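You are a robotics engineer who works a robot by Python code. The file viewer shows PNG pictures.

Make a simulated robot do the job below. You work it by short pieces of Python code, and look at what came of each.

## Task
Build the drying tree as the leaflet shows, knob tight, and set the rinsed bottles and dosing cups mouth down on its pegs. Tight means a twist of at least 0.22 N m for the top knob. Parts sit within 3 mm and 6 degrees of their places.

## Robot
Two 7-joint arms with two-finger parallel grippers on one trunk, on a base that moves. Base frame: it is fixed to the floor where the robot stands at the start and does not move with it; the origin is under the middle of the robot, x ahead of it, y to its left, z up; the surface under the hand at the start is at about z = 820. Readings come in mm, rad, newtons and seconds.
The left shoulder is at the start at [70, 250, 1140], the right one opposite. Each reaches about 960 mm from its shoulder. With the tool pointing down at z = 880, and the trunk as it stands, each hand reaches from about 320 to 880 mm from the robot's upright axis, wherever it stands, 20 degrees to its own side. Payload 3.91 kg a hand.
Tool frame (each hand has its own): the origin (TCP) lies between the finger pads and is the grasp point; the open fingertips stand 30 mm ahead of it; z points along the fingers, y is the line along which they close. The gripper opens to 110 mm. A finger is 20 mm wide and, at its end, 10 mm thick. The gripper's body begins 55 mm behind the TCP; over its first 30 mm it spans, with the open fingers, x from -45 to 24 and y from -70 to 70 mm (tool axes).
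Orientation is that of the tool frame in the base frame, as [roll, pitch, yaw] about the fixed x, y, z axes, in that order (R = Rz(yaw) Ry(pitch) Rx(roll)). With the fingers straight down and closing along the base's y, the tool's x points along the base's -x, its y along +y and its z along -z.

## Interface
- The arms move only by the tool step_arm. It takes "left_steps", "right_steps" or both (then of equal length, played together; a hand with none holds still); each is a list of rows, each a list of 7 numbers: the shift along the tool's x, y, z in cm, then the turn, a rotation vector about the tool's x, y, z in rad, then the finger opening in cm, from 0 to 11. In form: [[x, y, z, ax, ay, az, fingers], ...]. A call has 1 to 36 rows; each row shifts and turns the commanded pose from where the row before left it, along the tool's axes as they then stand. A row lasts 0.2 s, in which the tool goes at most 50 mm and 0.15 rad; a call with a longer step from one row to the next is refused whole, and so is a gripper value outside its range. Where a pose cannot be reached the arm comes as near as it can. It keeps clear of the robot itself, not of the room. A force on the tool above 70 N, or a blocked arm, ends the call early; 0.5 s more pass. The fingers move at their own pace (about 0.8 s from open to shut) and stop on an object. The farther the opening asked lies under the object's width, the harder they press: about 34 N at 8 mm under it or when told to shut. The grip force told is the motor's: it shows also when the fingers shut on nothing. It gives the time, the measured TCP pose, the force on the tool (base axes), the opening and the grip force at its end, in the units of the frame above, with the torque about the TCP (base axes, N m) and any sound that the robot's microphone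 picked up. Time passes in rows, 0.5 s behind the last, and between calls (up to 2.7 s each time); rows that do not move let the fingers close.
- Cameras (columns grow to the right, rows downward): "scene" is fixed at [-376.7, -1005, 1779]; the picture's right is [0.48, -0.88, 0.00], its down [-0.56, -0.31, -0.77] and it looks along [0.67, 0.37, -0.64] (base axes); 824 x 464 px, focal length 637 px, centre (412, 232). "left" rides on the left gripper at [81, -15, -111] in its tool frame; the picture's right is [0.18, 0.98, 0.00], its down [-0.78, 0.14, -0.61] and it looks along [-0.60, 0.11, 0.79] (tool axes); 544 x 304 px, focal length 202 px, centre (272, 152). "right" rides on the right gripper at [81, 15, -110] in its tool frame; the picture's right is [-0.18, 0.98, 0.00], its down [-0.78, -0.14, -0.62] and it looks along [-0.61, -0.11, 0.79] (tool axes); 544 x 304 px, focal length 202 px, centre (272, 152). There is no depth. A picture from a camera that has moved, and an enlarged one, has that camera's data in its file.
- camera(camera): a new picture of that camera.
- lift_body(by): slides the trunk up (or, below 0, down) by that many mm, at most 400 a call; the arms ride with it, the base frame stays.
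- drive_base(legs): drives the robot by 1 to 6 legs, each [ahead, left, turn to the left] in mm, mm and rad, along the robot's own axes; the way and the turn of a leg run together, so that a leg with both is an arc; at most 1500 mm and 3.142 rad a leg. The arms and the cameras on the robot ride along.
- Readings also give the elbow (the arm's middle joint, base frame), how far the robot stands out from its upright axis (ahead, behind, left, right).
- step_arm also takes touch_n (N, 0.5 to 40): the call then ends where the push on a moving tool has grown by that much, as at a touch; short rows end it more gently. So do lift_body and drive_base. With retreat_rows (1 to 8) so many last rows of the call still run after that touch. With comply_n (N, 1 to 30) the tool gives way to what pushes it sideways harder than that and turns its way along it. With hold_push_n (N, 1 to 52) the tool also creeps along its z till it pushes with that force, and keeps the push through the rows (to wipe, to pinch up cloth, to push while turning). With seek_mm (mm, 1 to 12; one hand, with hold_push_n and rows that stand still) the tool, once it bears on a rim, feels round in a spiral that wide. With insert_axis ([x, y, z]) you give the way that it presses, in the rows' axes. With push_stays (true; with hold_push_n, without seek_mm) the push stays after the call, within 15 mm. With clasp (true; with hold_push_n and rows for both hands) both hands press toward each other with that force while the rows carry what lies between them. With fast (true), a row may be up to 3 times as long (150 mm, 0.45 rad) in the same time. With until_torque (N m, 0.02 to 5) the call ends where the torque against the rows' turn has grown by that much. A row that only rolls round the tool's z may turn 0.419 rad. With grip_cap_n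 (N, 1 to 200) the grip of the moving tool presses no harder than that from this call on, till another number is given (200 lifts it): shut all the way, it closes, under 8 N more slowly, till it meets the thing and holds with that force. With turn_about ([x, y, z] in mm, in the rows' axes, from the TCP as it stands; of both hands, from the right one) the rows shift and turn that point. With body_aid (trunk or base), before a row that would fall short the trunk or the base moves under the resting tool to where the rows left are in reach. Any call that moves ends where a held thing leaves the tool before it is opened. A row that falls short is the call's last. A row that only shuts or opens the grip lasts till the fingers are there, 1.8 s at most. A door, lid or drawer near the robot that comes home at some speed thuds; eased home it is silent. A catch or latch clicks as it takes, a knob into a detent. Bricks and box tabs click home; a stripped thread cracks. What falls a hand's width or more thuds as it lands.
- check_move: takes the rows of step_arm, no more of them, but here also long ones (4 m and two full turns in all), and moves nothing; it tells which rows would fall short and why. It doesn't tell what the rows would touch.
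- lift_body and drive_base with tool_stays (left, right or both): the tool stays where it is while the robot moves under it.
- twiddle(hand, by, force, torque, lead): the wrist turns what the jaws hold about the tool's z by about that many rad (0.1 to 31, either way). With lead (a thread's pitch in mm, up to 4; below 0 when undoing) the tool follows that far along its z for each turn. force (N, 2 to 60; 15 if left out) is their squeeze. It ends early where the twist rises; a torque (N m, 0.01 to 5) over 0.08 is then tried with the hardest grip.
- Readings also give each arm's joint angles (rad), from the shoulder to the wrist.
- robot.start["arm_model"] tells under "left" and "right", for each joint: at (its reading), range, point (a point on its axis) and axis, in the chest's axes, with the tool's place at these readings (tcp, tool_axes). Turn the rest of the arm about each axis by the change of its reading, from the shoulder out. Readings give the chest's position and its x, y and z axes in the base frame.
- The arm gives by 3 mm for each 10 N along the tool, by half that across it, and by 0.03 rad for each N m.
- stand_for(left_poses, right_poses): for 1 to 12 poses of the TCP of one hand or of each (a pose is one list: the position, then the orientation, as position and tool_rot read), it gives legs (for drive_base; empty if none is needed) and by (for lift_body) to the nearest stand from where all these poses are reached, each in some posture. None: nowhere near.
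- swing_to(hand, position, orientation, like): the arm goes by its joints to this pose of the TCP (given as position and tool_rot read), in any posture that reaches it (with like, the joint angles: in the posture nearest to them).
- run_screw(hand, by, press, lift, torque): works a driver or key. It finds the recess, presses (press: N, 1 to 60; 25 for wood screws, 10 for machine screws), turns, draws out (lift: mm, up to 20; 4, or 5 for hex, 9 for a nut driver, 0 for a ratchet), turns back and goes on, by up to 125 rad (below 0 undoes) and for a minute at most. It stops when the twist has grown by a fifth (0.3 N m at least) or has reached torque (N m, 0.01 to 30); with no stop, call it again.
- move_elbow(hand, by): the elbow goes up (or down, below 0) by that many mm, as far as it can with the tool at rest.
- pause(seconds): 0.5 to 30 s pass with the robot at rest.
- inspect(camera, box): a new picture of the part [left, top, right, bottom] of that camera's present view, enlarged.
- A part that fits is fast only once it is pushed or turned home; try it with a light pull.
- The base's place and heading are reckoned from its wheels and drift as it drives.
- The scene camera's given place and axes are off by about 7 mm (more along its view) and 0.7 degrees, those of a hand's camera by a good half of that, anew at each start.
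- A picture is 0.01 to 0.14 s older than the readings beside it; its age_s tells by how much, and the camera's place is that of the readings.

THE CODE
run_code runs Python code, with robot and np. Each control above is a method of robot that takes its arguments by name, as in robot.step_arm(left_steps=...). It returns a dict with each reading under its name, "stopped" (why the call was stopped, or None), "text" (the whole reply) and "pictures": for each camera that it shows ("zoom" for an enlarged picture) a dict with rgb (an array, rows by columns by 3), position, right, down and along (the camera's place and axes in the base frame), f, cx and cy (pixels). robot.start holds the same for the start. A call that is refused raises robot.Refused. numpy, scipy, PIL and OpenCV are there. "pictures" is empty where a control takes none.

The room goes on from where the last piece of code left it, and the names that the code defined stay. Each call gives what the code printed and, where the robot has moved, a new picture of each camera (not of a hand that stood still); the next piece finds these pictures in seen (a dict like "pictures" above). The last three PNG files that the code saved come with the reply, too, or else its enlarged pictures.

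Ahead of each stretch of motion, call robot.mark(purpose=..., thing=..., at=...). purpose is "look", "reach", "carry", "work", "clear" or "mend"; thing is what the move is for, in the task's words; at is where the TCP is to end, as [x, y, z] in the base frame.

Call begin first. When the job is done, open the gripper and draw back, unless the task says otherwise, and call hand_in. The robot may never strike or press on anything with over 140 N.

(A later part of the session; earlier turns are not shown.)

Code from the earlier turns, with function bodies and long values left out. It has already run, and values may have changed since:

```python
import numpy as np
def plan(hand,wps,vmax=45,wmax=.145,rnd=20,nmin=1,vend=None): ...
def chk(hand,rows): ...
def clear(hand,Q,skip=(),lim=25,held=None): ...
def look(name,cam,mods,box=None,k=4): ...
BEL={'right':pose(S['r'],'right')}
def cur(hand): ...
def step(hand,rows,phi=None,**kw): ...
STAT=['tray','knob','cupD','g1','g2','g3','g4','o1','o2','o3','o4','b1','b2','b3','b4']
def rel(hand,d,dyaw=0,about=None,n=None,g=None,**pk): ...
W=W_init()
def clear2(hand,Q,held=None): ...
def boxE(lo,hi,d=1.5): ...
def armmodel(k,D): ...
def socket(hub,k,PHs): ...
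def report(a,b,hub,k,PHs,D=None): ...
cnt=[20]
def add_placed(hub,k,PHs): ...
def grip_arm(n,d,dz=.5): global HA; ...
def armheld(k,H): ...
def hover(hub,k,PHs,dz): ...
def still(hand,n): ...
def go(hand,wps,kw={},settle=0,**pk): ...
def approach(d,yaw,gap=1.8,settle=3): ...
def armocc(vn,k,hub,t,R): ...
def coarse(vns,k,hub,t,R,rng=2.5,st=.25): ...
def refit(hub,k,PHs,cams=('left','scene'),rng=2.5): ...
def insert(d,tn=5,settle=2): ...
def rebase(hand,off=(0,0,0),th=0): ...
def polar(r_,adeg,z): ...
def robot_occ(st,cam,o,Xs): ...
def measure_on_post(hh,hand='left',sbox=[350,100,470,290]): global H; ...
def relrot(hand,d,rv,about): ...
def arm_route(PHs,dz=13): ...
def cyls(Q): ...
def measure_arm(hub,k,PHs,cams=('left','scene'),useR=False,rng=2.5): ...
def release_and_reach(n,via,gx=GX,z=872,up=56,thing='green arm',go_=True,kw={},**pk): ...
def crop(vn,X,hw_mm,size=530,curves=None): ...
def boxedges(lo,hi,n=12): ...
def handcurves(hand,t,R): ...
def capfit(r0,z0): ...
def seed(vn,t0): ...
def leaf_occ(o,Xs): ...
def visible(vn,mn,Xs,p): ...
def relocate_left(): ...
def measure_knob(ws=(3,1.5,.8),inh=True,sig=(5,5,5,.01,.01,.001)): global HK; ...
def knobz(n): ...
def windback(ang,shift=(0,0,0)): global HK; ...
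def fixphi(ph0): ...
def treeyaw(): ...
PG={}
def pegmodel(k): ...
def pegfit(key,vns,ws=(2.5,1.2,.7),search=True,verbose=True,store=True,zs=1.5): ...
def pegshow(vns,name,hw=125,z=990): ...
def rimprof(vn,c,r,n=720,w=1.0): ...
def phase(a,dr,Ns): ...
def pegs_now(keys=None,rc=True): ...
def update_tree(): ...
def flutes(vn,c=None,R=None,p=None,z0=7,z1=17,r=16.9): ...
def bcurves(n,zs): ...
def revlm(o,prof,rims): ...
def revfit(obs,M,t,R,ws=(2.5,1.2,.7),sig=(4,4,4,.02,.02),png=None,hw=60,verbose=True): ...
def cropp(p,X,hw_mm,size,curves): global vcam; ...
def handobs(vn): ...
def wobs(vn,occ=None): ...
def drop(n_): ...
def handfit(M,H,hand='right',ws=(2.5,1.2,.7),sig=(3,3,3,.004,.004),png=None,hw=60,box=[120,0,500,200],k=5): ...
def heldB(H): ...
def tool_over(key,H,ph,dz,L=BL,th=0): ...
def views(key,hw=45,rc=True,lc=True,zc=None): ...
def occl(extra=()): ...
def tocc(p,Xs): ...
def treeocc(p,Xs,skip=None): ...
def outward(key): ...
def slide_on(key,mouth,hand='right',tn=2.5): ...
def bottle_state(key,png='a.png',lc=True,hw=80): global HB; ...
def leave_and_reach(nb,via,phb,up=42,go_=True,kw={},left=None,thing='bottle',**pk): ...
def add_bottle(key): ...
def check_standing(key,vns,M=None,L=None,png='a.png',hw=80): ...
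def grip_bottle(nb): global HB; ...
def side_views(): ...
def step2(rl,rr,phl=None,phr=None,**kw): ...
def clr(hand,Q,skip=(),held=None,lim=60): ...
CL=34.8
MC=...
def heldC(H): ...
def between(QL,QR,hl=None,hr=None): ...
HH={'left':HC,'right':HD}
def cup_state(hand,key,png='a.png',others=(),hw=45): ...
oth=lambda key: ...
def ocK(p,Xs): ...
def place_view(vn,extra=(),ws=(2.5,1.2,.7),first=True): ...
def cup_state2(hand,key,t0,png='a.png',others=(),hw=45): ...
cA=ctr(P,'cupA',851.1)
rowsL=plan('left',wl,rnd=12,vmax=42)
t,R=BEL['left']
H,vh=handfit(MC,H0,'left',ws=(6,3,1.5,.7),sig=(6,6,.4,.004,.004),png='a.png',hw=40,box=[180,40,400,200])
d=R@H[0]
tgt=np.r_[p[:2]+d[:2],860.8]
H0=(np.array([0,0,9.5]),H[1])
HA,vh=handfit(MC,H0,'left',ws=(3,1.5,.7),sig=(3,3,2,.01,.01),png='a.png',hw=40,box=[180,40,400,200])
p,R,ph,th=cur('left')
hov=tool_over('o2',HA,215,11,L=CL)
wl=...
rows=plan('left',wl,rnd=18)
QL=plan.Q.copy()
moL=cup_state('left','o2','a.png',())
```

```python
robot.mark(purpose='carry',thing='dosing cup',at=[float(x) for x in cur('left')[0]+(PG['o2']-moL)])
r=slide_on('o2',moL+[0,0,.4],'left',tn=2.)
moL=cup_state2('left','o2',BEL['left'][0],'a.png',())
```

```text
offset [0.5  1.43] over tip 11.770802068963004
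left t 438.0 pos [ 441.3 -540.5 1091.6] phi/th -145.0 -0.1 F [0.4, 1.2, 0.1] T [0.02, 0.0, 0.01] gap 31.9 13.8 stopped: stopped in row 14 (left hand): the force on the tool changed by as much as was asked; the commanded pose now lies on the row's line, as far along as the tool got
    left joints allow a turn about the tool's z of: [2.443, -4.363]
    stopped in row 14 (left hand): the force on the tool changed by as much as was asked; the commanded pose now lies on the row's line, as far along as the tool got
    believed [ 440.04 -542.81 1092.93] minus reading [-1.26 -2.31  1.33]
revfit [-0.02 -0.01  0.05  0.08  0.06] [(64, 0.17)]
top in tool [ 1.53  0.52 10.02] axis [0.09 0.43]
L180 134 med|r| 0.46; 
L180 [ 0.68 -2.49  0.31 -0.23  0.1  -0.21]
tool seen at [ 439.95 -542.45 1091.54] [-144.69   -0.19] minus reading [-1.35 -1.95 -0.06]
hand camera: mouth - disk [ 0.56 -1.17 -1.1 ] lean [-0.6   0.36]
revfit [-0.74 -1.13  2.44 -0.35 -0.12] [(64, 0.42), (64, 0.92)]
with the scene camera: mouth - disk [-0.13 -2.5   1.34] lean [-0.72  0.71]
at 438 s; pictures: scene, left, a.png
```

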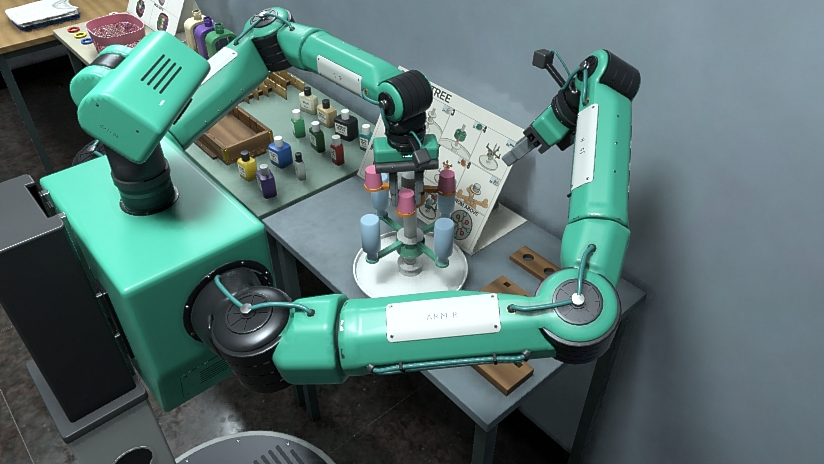

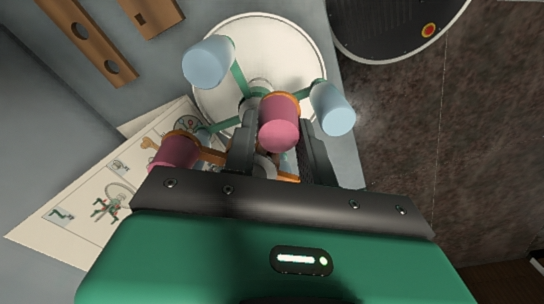

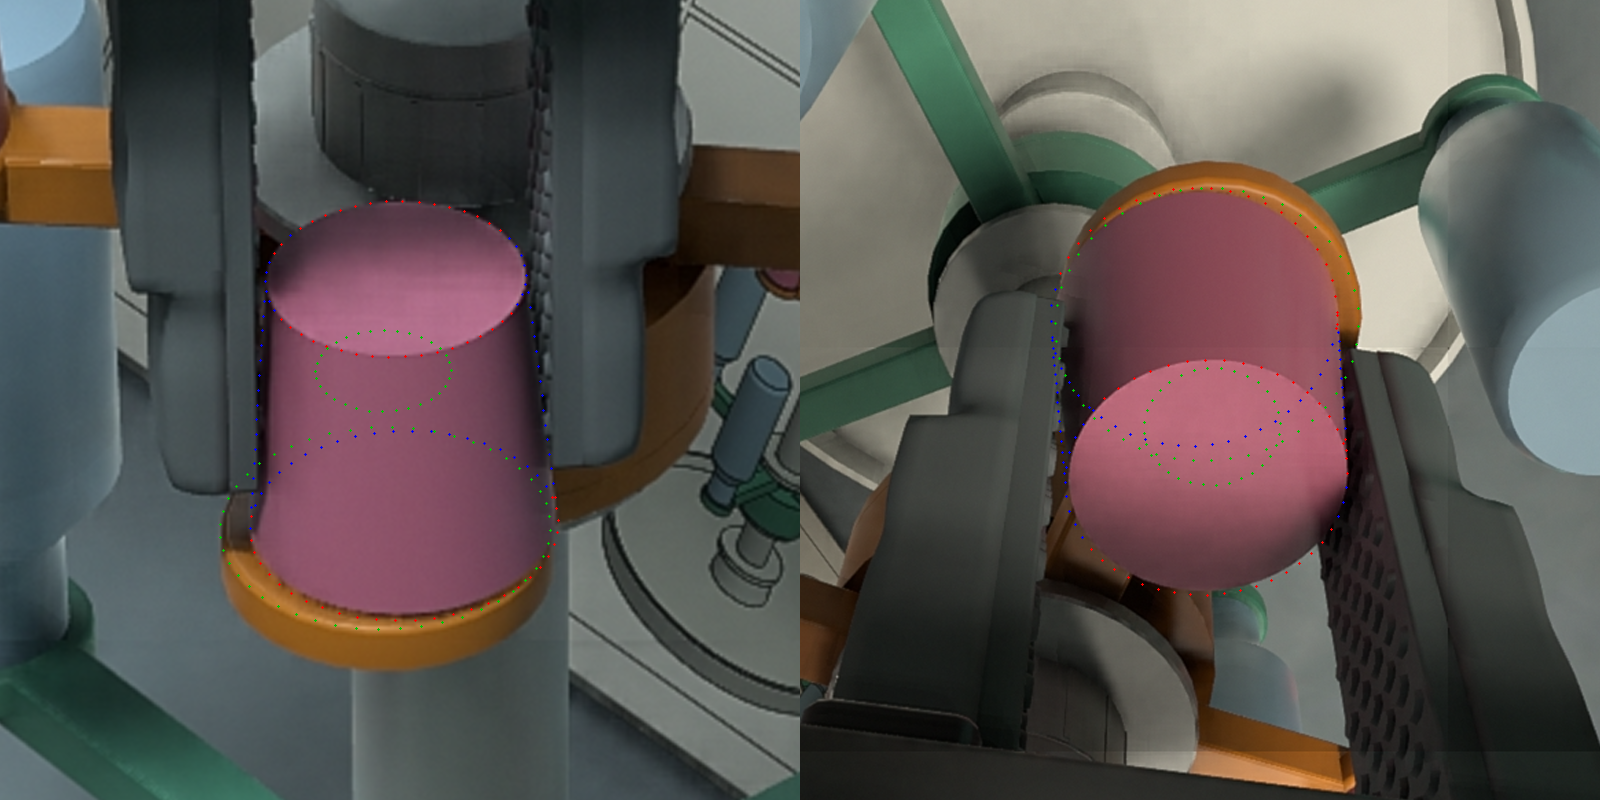

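```python
robot.mark(purpose='carry',thing='dosing cup',at=[float(x) for x in cur('left')[0]+[-.75,1.55,-.2]])
r=step('left',rel('left',[-.75,1.55,-.2],n=1)+still('left',1))
moL=cup_state2('left','o2',BEL['left'][0],'a.png',())
```

```text
left t 438.5 pos [ 440.9 -540.9 1091.5] phi/th -145.0 -0.1 F [-0.2, -1.4, 0.9] T [-0.01, 0.01, -0.01] gap 31.9 13.6 stopped: None
    left joints allow a turn about the tool's z of: [2.443, -4.363]
    believed [ 439.2  -540.9  1091.34] minus reading [-1.7   0.   -0.16]
revfit [-0.   -0.02  0.01 -0.    0.02] [(65, 0.19)]
top in tool [ 1.54  0.51 10.  ] axis [0.08 0.43]
L182 131 med|r| 0.50; 
L182 [ 0.11 -2.9  -1.33 -0.16  0.05 -0.35]
tool seen at [ 439.47 -541.81 1091.13] [-144.71   -0.18] minus reading [-1.43 -0.91 -0.37]
hand camera: mouth - disk [ 0.08 -0.59 -1.49] lean [-0.61  0.42]
revfit [ 0.06  0.08 -0.18 -0.13  0.01] [(37, 0.65), (59, 0.27)]
with the scene camera: mouth - disk [ 0.13 -0.59 -1.67] lean [-0.6   0.55]
at 439 s; pictures: scene, a.png
```

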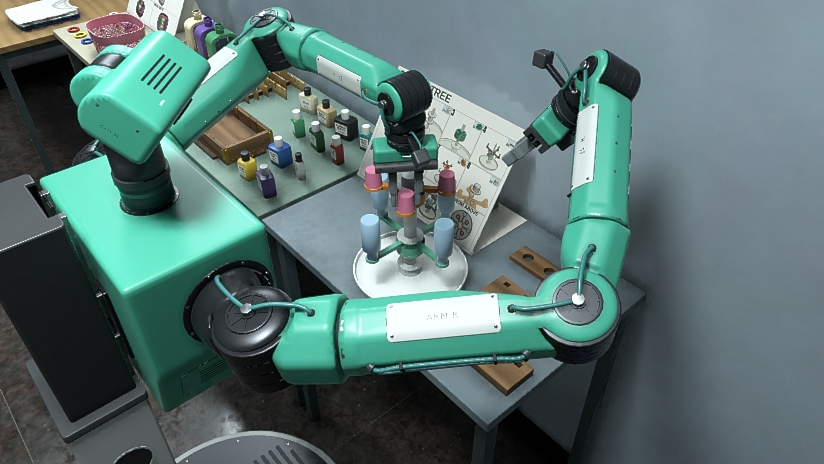

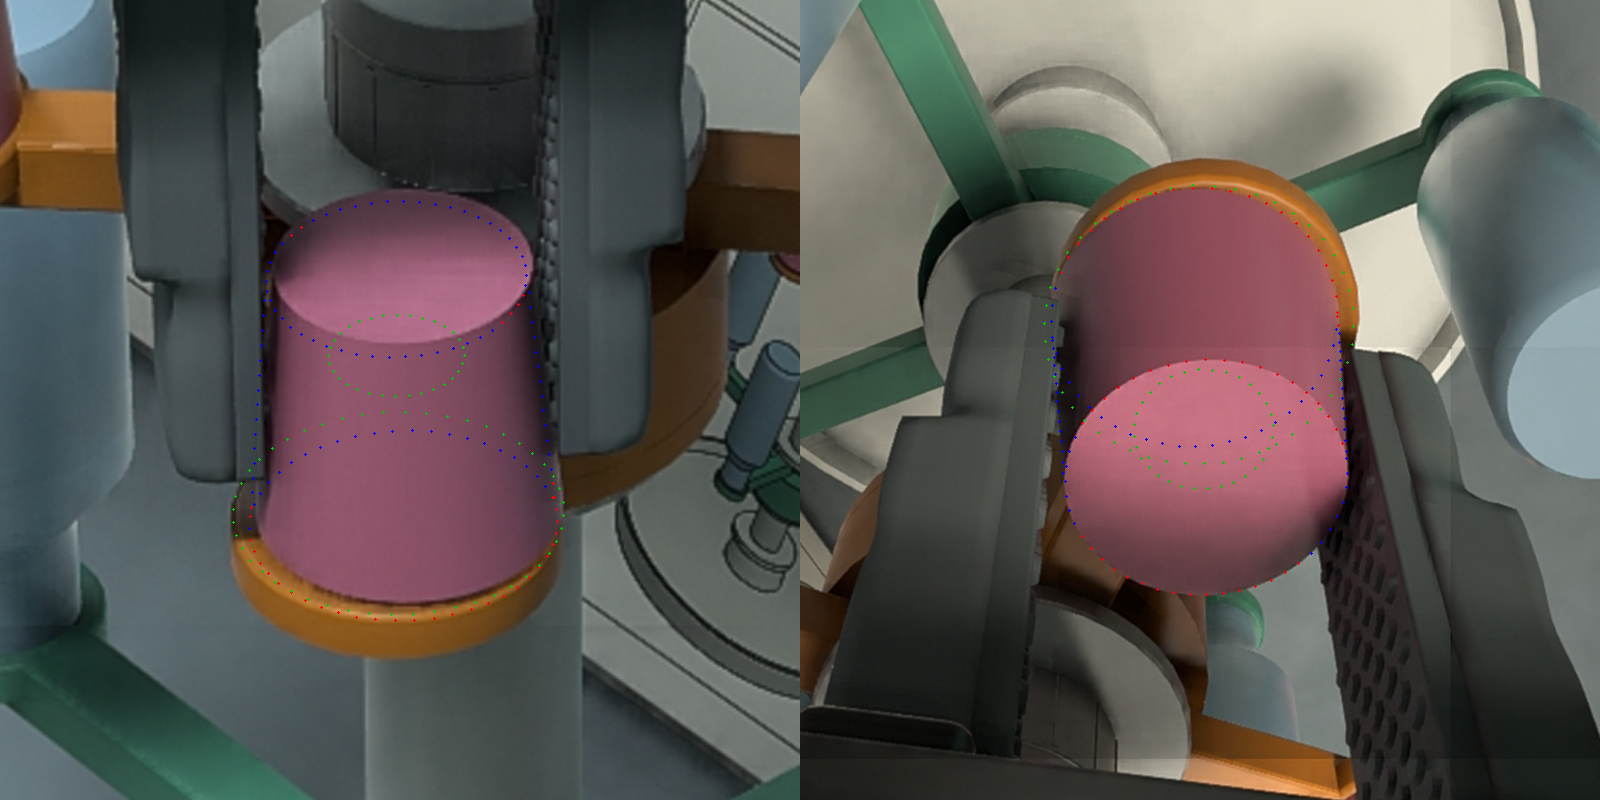

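```python
W['Co2']=[(PG['o2']*[1,1,0],15.5,1060,1083.),(PG['o2']*[1,1,0],17.5,1048,1060)]
pL,RL,phL,thL=cur('left');end=np.array([365.,-500,1215])
robot.mark(purpose='clear',thing='dosing cup',at=[float(x) for x in end])
r=step('left',still('left',1)+[[0,0,0,0,0,0,4.6]])
moL=cup_state2('left','o2',BEL['left'][0],'a.png',())
pL,RL,phL,thL=cur('left')
rows=plan('left',[(pL+[0,0,66],phL,0,4.6),(end,215,0,4.6)],rnd=12,vmax=38);QL=plan.Q.copy();clear.g=46;clear('left',QL,lim=40);clear2('left',QL);print(np.round(QL));print(chk('left',rows))
```

```text
left t 439.2 pos [ 441.1 -539.5 1090.9] phi/th -145.0 -0.1 F [0.0, 0.7, 0.6] T [-0.02, -0.02, -0.01] gap 46.1 0.0 stopped: None
    left joints allow a turn about the tool's z of: [2.443, -4.363]
    believed [ 439.47 -541.81 1091.13] minus reading [-1.63 -2.31  0.23]
revfit [-1.   -1.56  0.04  0.96 -0.61] [(108, 0.31)]
top in tool [ 3.26 -0.19  9.96] axis [ 1.13 -0.01]
L184 124 med|r| 0.50; 
L184 [ 1.6  -2.5  -0.18 -0.18  0.08 -0.36]
tool seen at [ 439.73 -540.91 1091.14] [-144.74   -0.27] minus reading [-1.37 -1.41  0.24]
hand camera: mouth - disk [-0.3  -0.52 -1.44] lean [-1.19 -0.73]
revfit [-0.69 -0.78  2.29  0.23 -0.45] [(106, 0.5), (107, 0.6)]
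with the scene camera: mouth - disk [-0.76 -1.19  0.83] lean [-1.65 -0.96]
clearance {('fing', 'ohub'): (33.9, 0.0), ('fing', 'knobT'): (31.4, 0.0), ('fing', 'Po2'): (13.0, 0.3), ('fing', 'Co2'): (5.6, 0.0)}
to other hand 106.3
[[ 440. -541. 1091.  215.   -0.    5.]
 [ 440. -541. 1108.  215.   -0.    5.]
 [ 440. -541. 1136.  215.   -0.    5.]
 [ 432. -537. 1162.  215.   -0.    5.]
 [ 411. -525. 1180.  215.   -0.    5.]
 [ 388. -513. 1197.  215.    0.    5.]
 [ 373. -504. 1209.  215.    0.    5.]
 [ 365. -500. 1215.  215.    0.    5.]]
every row is in reach
at 439 s; pictures: scene, left, a.png
```

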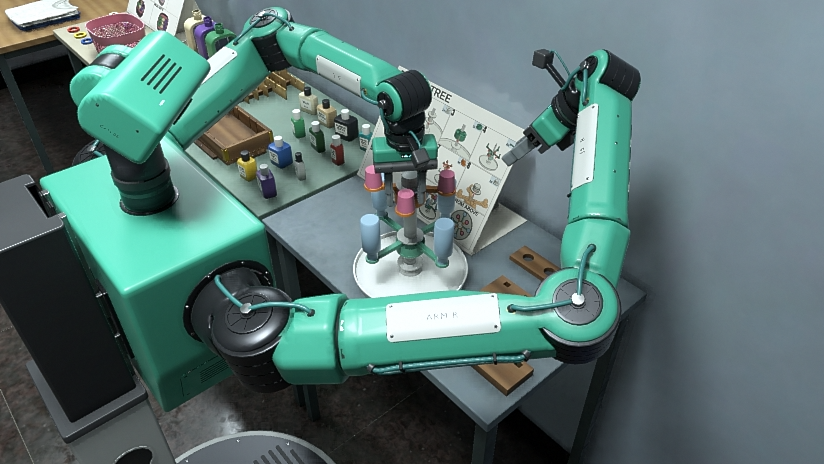

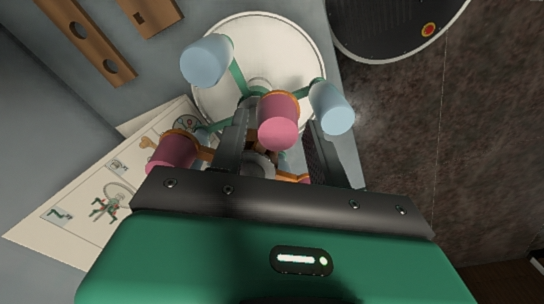

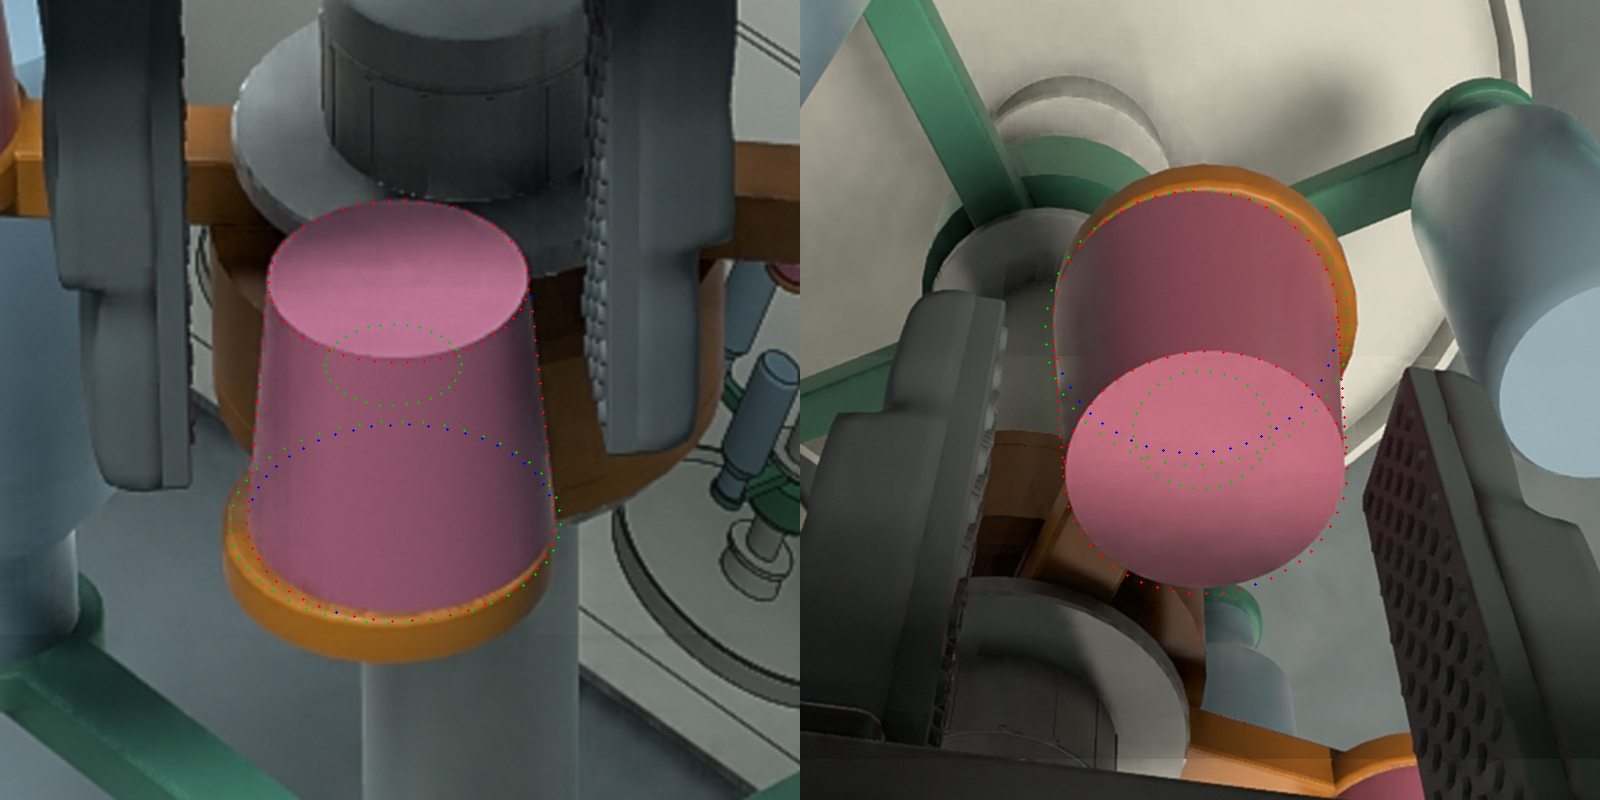

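```python
r=step('left',rows+still('left',1),phi=215)
from PIL import Image
z=robot.inspect(camera='scene',box=[335,135,485,300])['pictures']['zoom']['rgb'];Image.fromarray(z).save('a.png')
z=robot.inspect(camera='left',box=[170,40,380,200])['pictures']['zoom']['rgb'];Image.fromarray(z).save('b.png')
z=robot.inspect(camera='right',box=[160,0,370,130])['pictures']['zoom']['rgb'];Image.fromarray(z).save('c.png')
```

```text
left t 441.0 pos [ 366.7 -497.5 1215.4] phi/th -145.0 -0.1 F [-0.3, -0.9, 0.4] T [-0.04, -0.01, -0.01] gap 46.1 0.1 stopped: None
    left joints allow a turn about the tool's z of: [2.618, -4.189]
    believed [ 365. -500. 1215.] minus reading [-1.7 -2.5 -0.4]
at 441 s; pictures: scene, left, a.png, b.png, c.png
```

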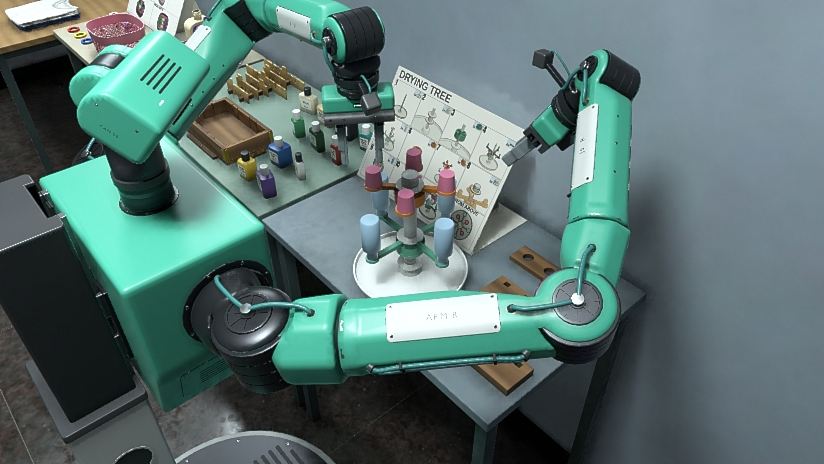

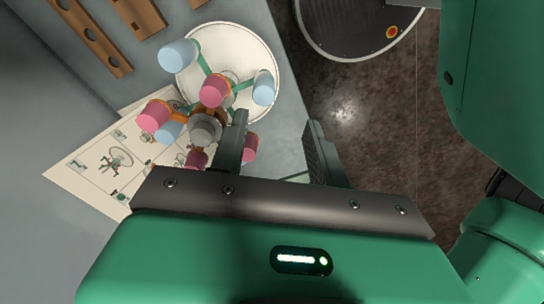

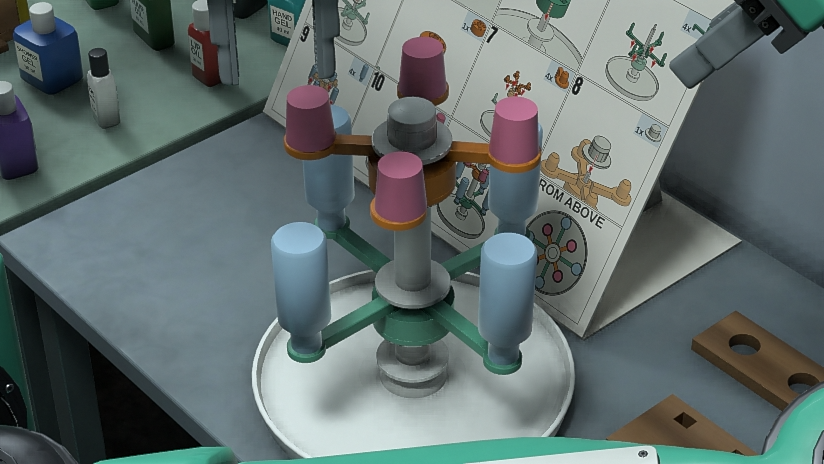

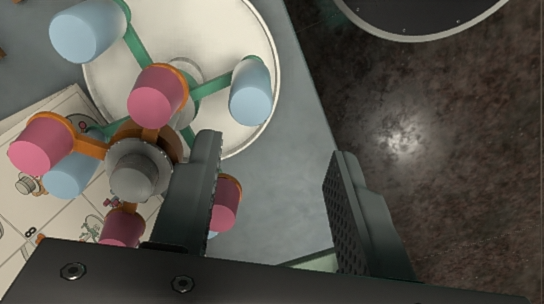

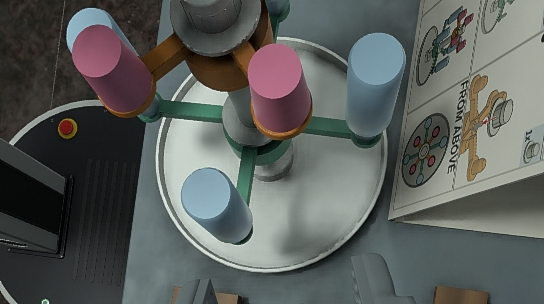

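```python
n,vns=views('g0',lc=False)
for hand,box in(('left',[110,0,320,190]),('right',[160,0,370,130])):
    cnt[0]+=1;vh='%s%d'%(hand[0].upper(),cnt[0]);look(vh,hand,STAT,box,5)
    try:
        treeocc.extra=[];seed(vh,BEL[hand][0]);place_view(vh,[],ws=(4,2.5,1.2,.7));vns.append(vh)
    except Exception as e: print(hand,e)
ims=[]
for k in('o0','o1','o2','o3'):
    try:
        use=[vns[0]]+[v for v in vns[1:] if (k,v[0]) in (('o2','L'),('o3','L'),('o2','R'),('o3','R'))]
        check_standing(k,use,M=MC,L=CL,png='t.png',hw=40);ims.append(Image.open('t.png').copy())
    except Exception as e: print(k,e)
for k in('g0','g1','g2','g3'):
    try: check_standing(k,[vns[0]],png='t.png')
    except Exception as e: print(k,e)
a=robot.start['pictures']['scene']['rgb'];b=robot.camera(camera='scene')['pictures']['scene']['rgb']
Image.fromarray(np.concatenate([a,b],0)).resize((1236,1392)).save('a.png')
ims[2].save('b.png');ims[3].save('c.png')
```

```text
L186 241 med|r| 0.46; 
L186 [ 0.48 -1.41 -0.05 -0.14 -0.05 -0.1 ]
R187 192 med|r| 0.36; 
R187 [-1.52  1.47  0.39 -0.06  0.13 -0.17]
revfit [ 0.79 -0.13 -1.31 -0.33  0.57] [(98, 0.27)]
o0 mouth - disk [ 0.99 -0.1  -1.31] lean [0.57 0.33]
revfit [ 2.01  1.12 -1.71 -0.6  -0.68] [(102, 0.44)]
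o1 mouth - disk [ 2.2   1.3  -1.71] lean [-0.68  0.6 ]
revfit [-0.37 -0.66  0.11  0.59 -1.23] [(107, 0.98), (110, 0.6), (103, 0.65)]
o2 mouth - disk [-0.18 -0.53  0.12] lean [-1.23 -0.59]
revfit [0.4  0.3  0.17 1.03 0.2 ] [(105, 0.57), (102, 0.64), (109, 0.34)]
o3 mouth - disk [0.5  0.38 0.18] lean [ 0.2  -1.03]
revfit [-0.86  0.02 -0.41  0.82  0.34] [(54, 0.34)]
g0 mouth - disk [ 0.12  0.8  -0.4 ] lean [ 0.34 -0.82]
revfit [-0.01 -0.03  0.25 -1.06  0.5 ] [(74, 0.35)]
g1 mouth - disk [-0.25 -0.31  0.27] lean [0.5  1.06]
revfit [-0.04 -0.61  0.03 -0.5  -0.46] [(146, 0.36)]
g2 mouth - disk [-0.8  -0.85  0.04] lean [-0.46  0.5 ]
revfit [ 0.62 -0.72  0.6   1.06  0.07] [(144, 0.3)]
g3 mouth - disk [-0.12 -0.45  0.62] lean [ 0.07 -1.06]
at 441 s; pictures: a.png, b.png, c.png
```

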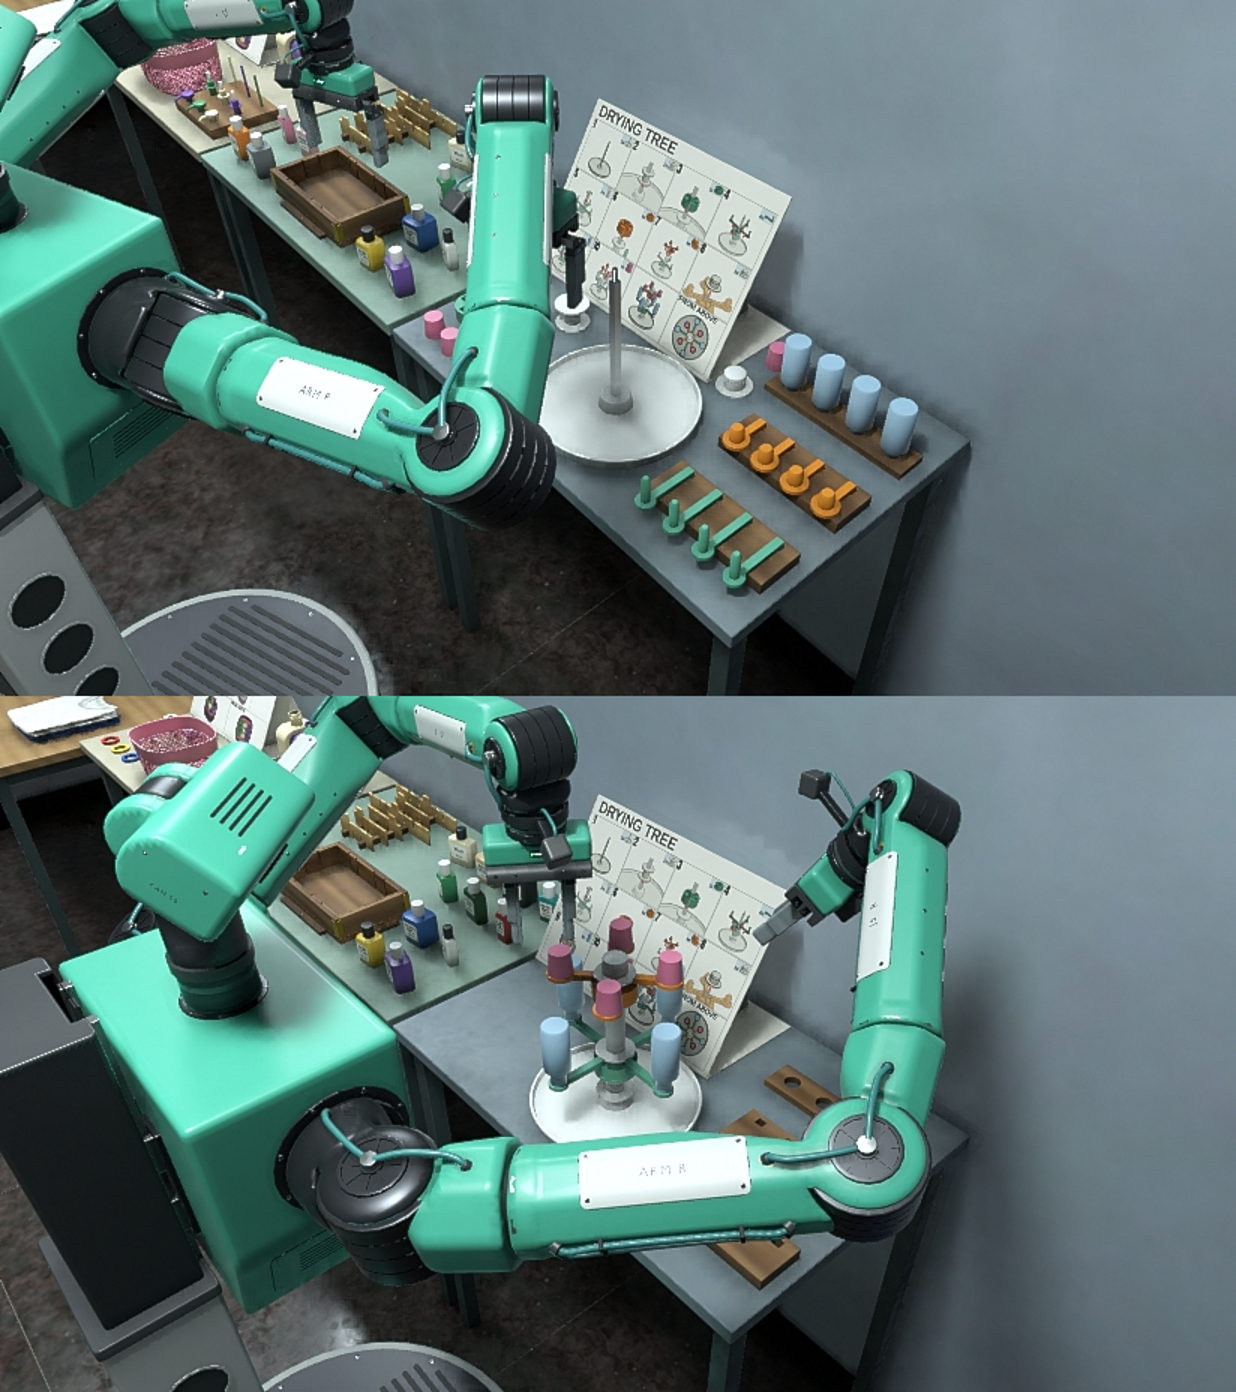

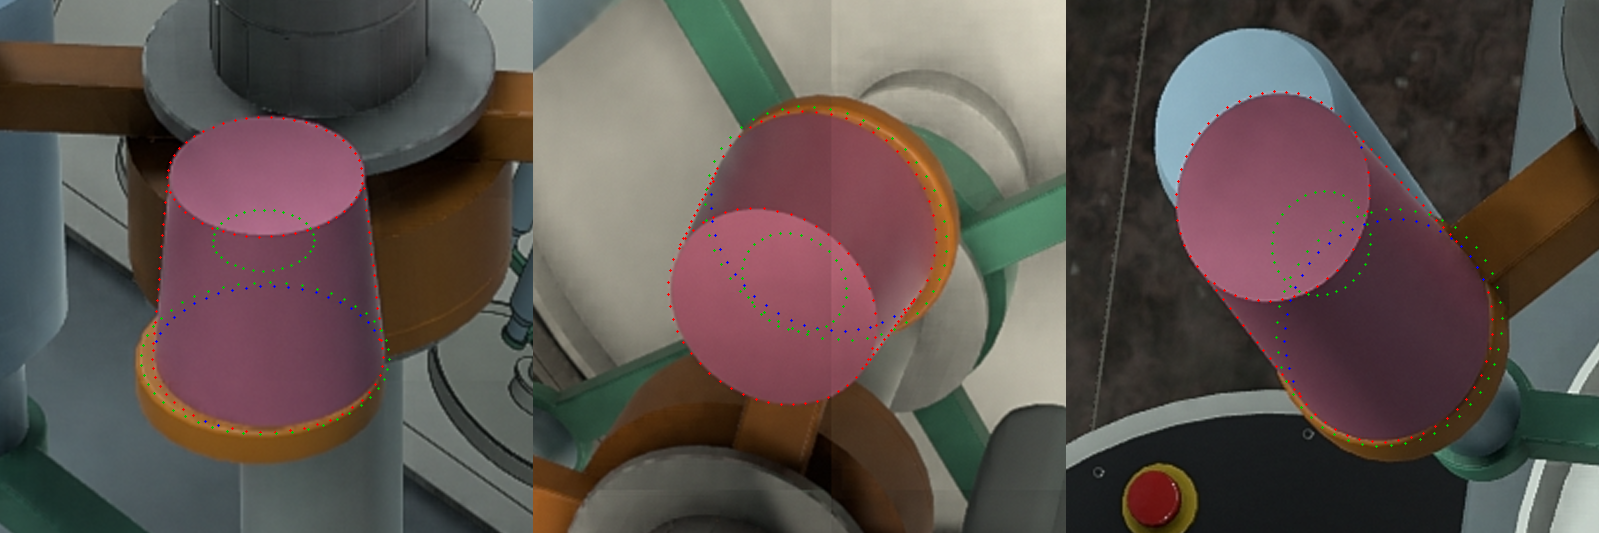

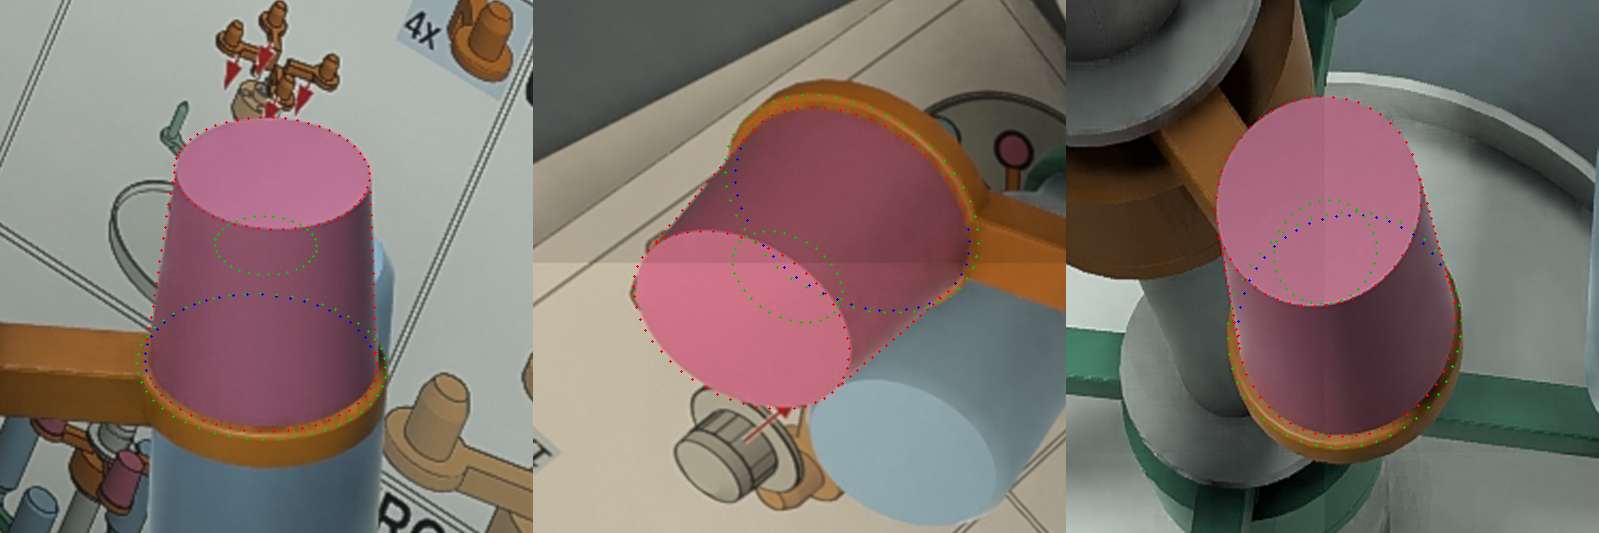

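Request:
hand_in()

```text
Handed in.
```

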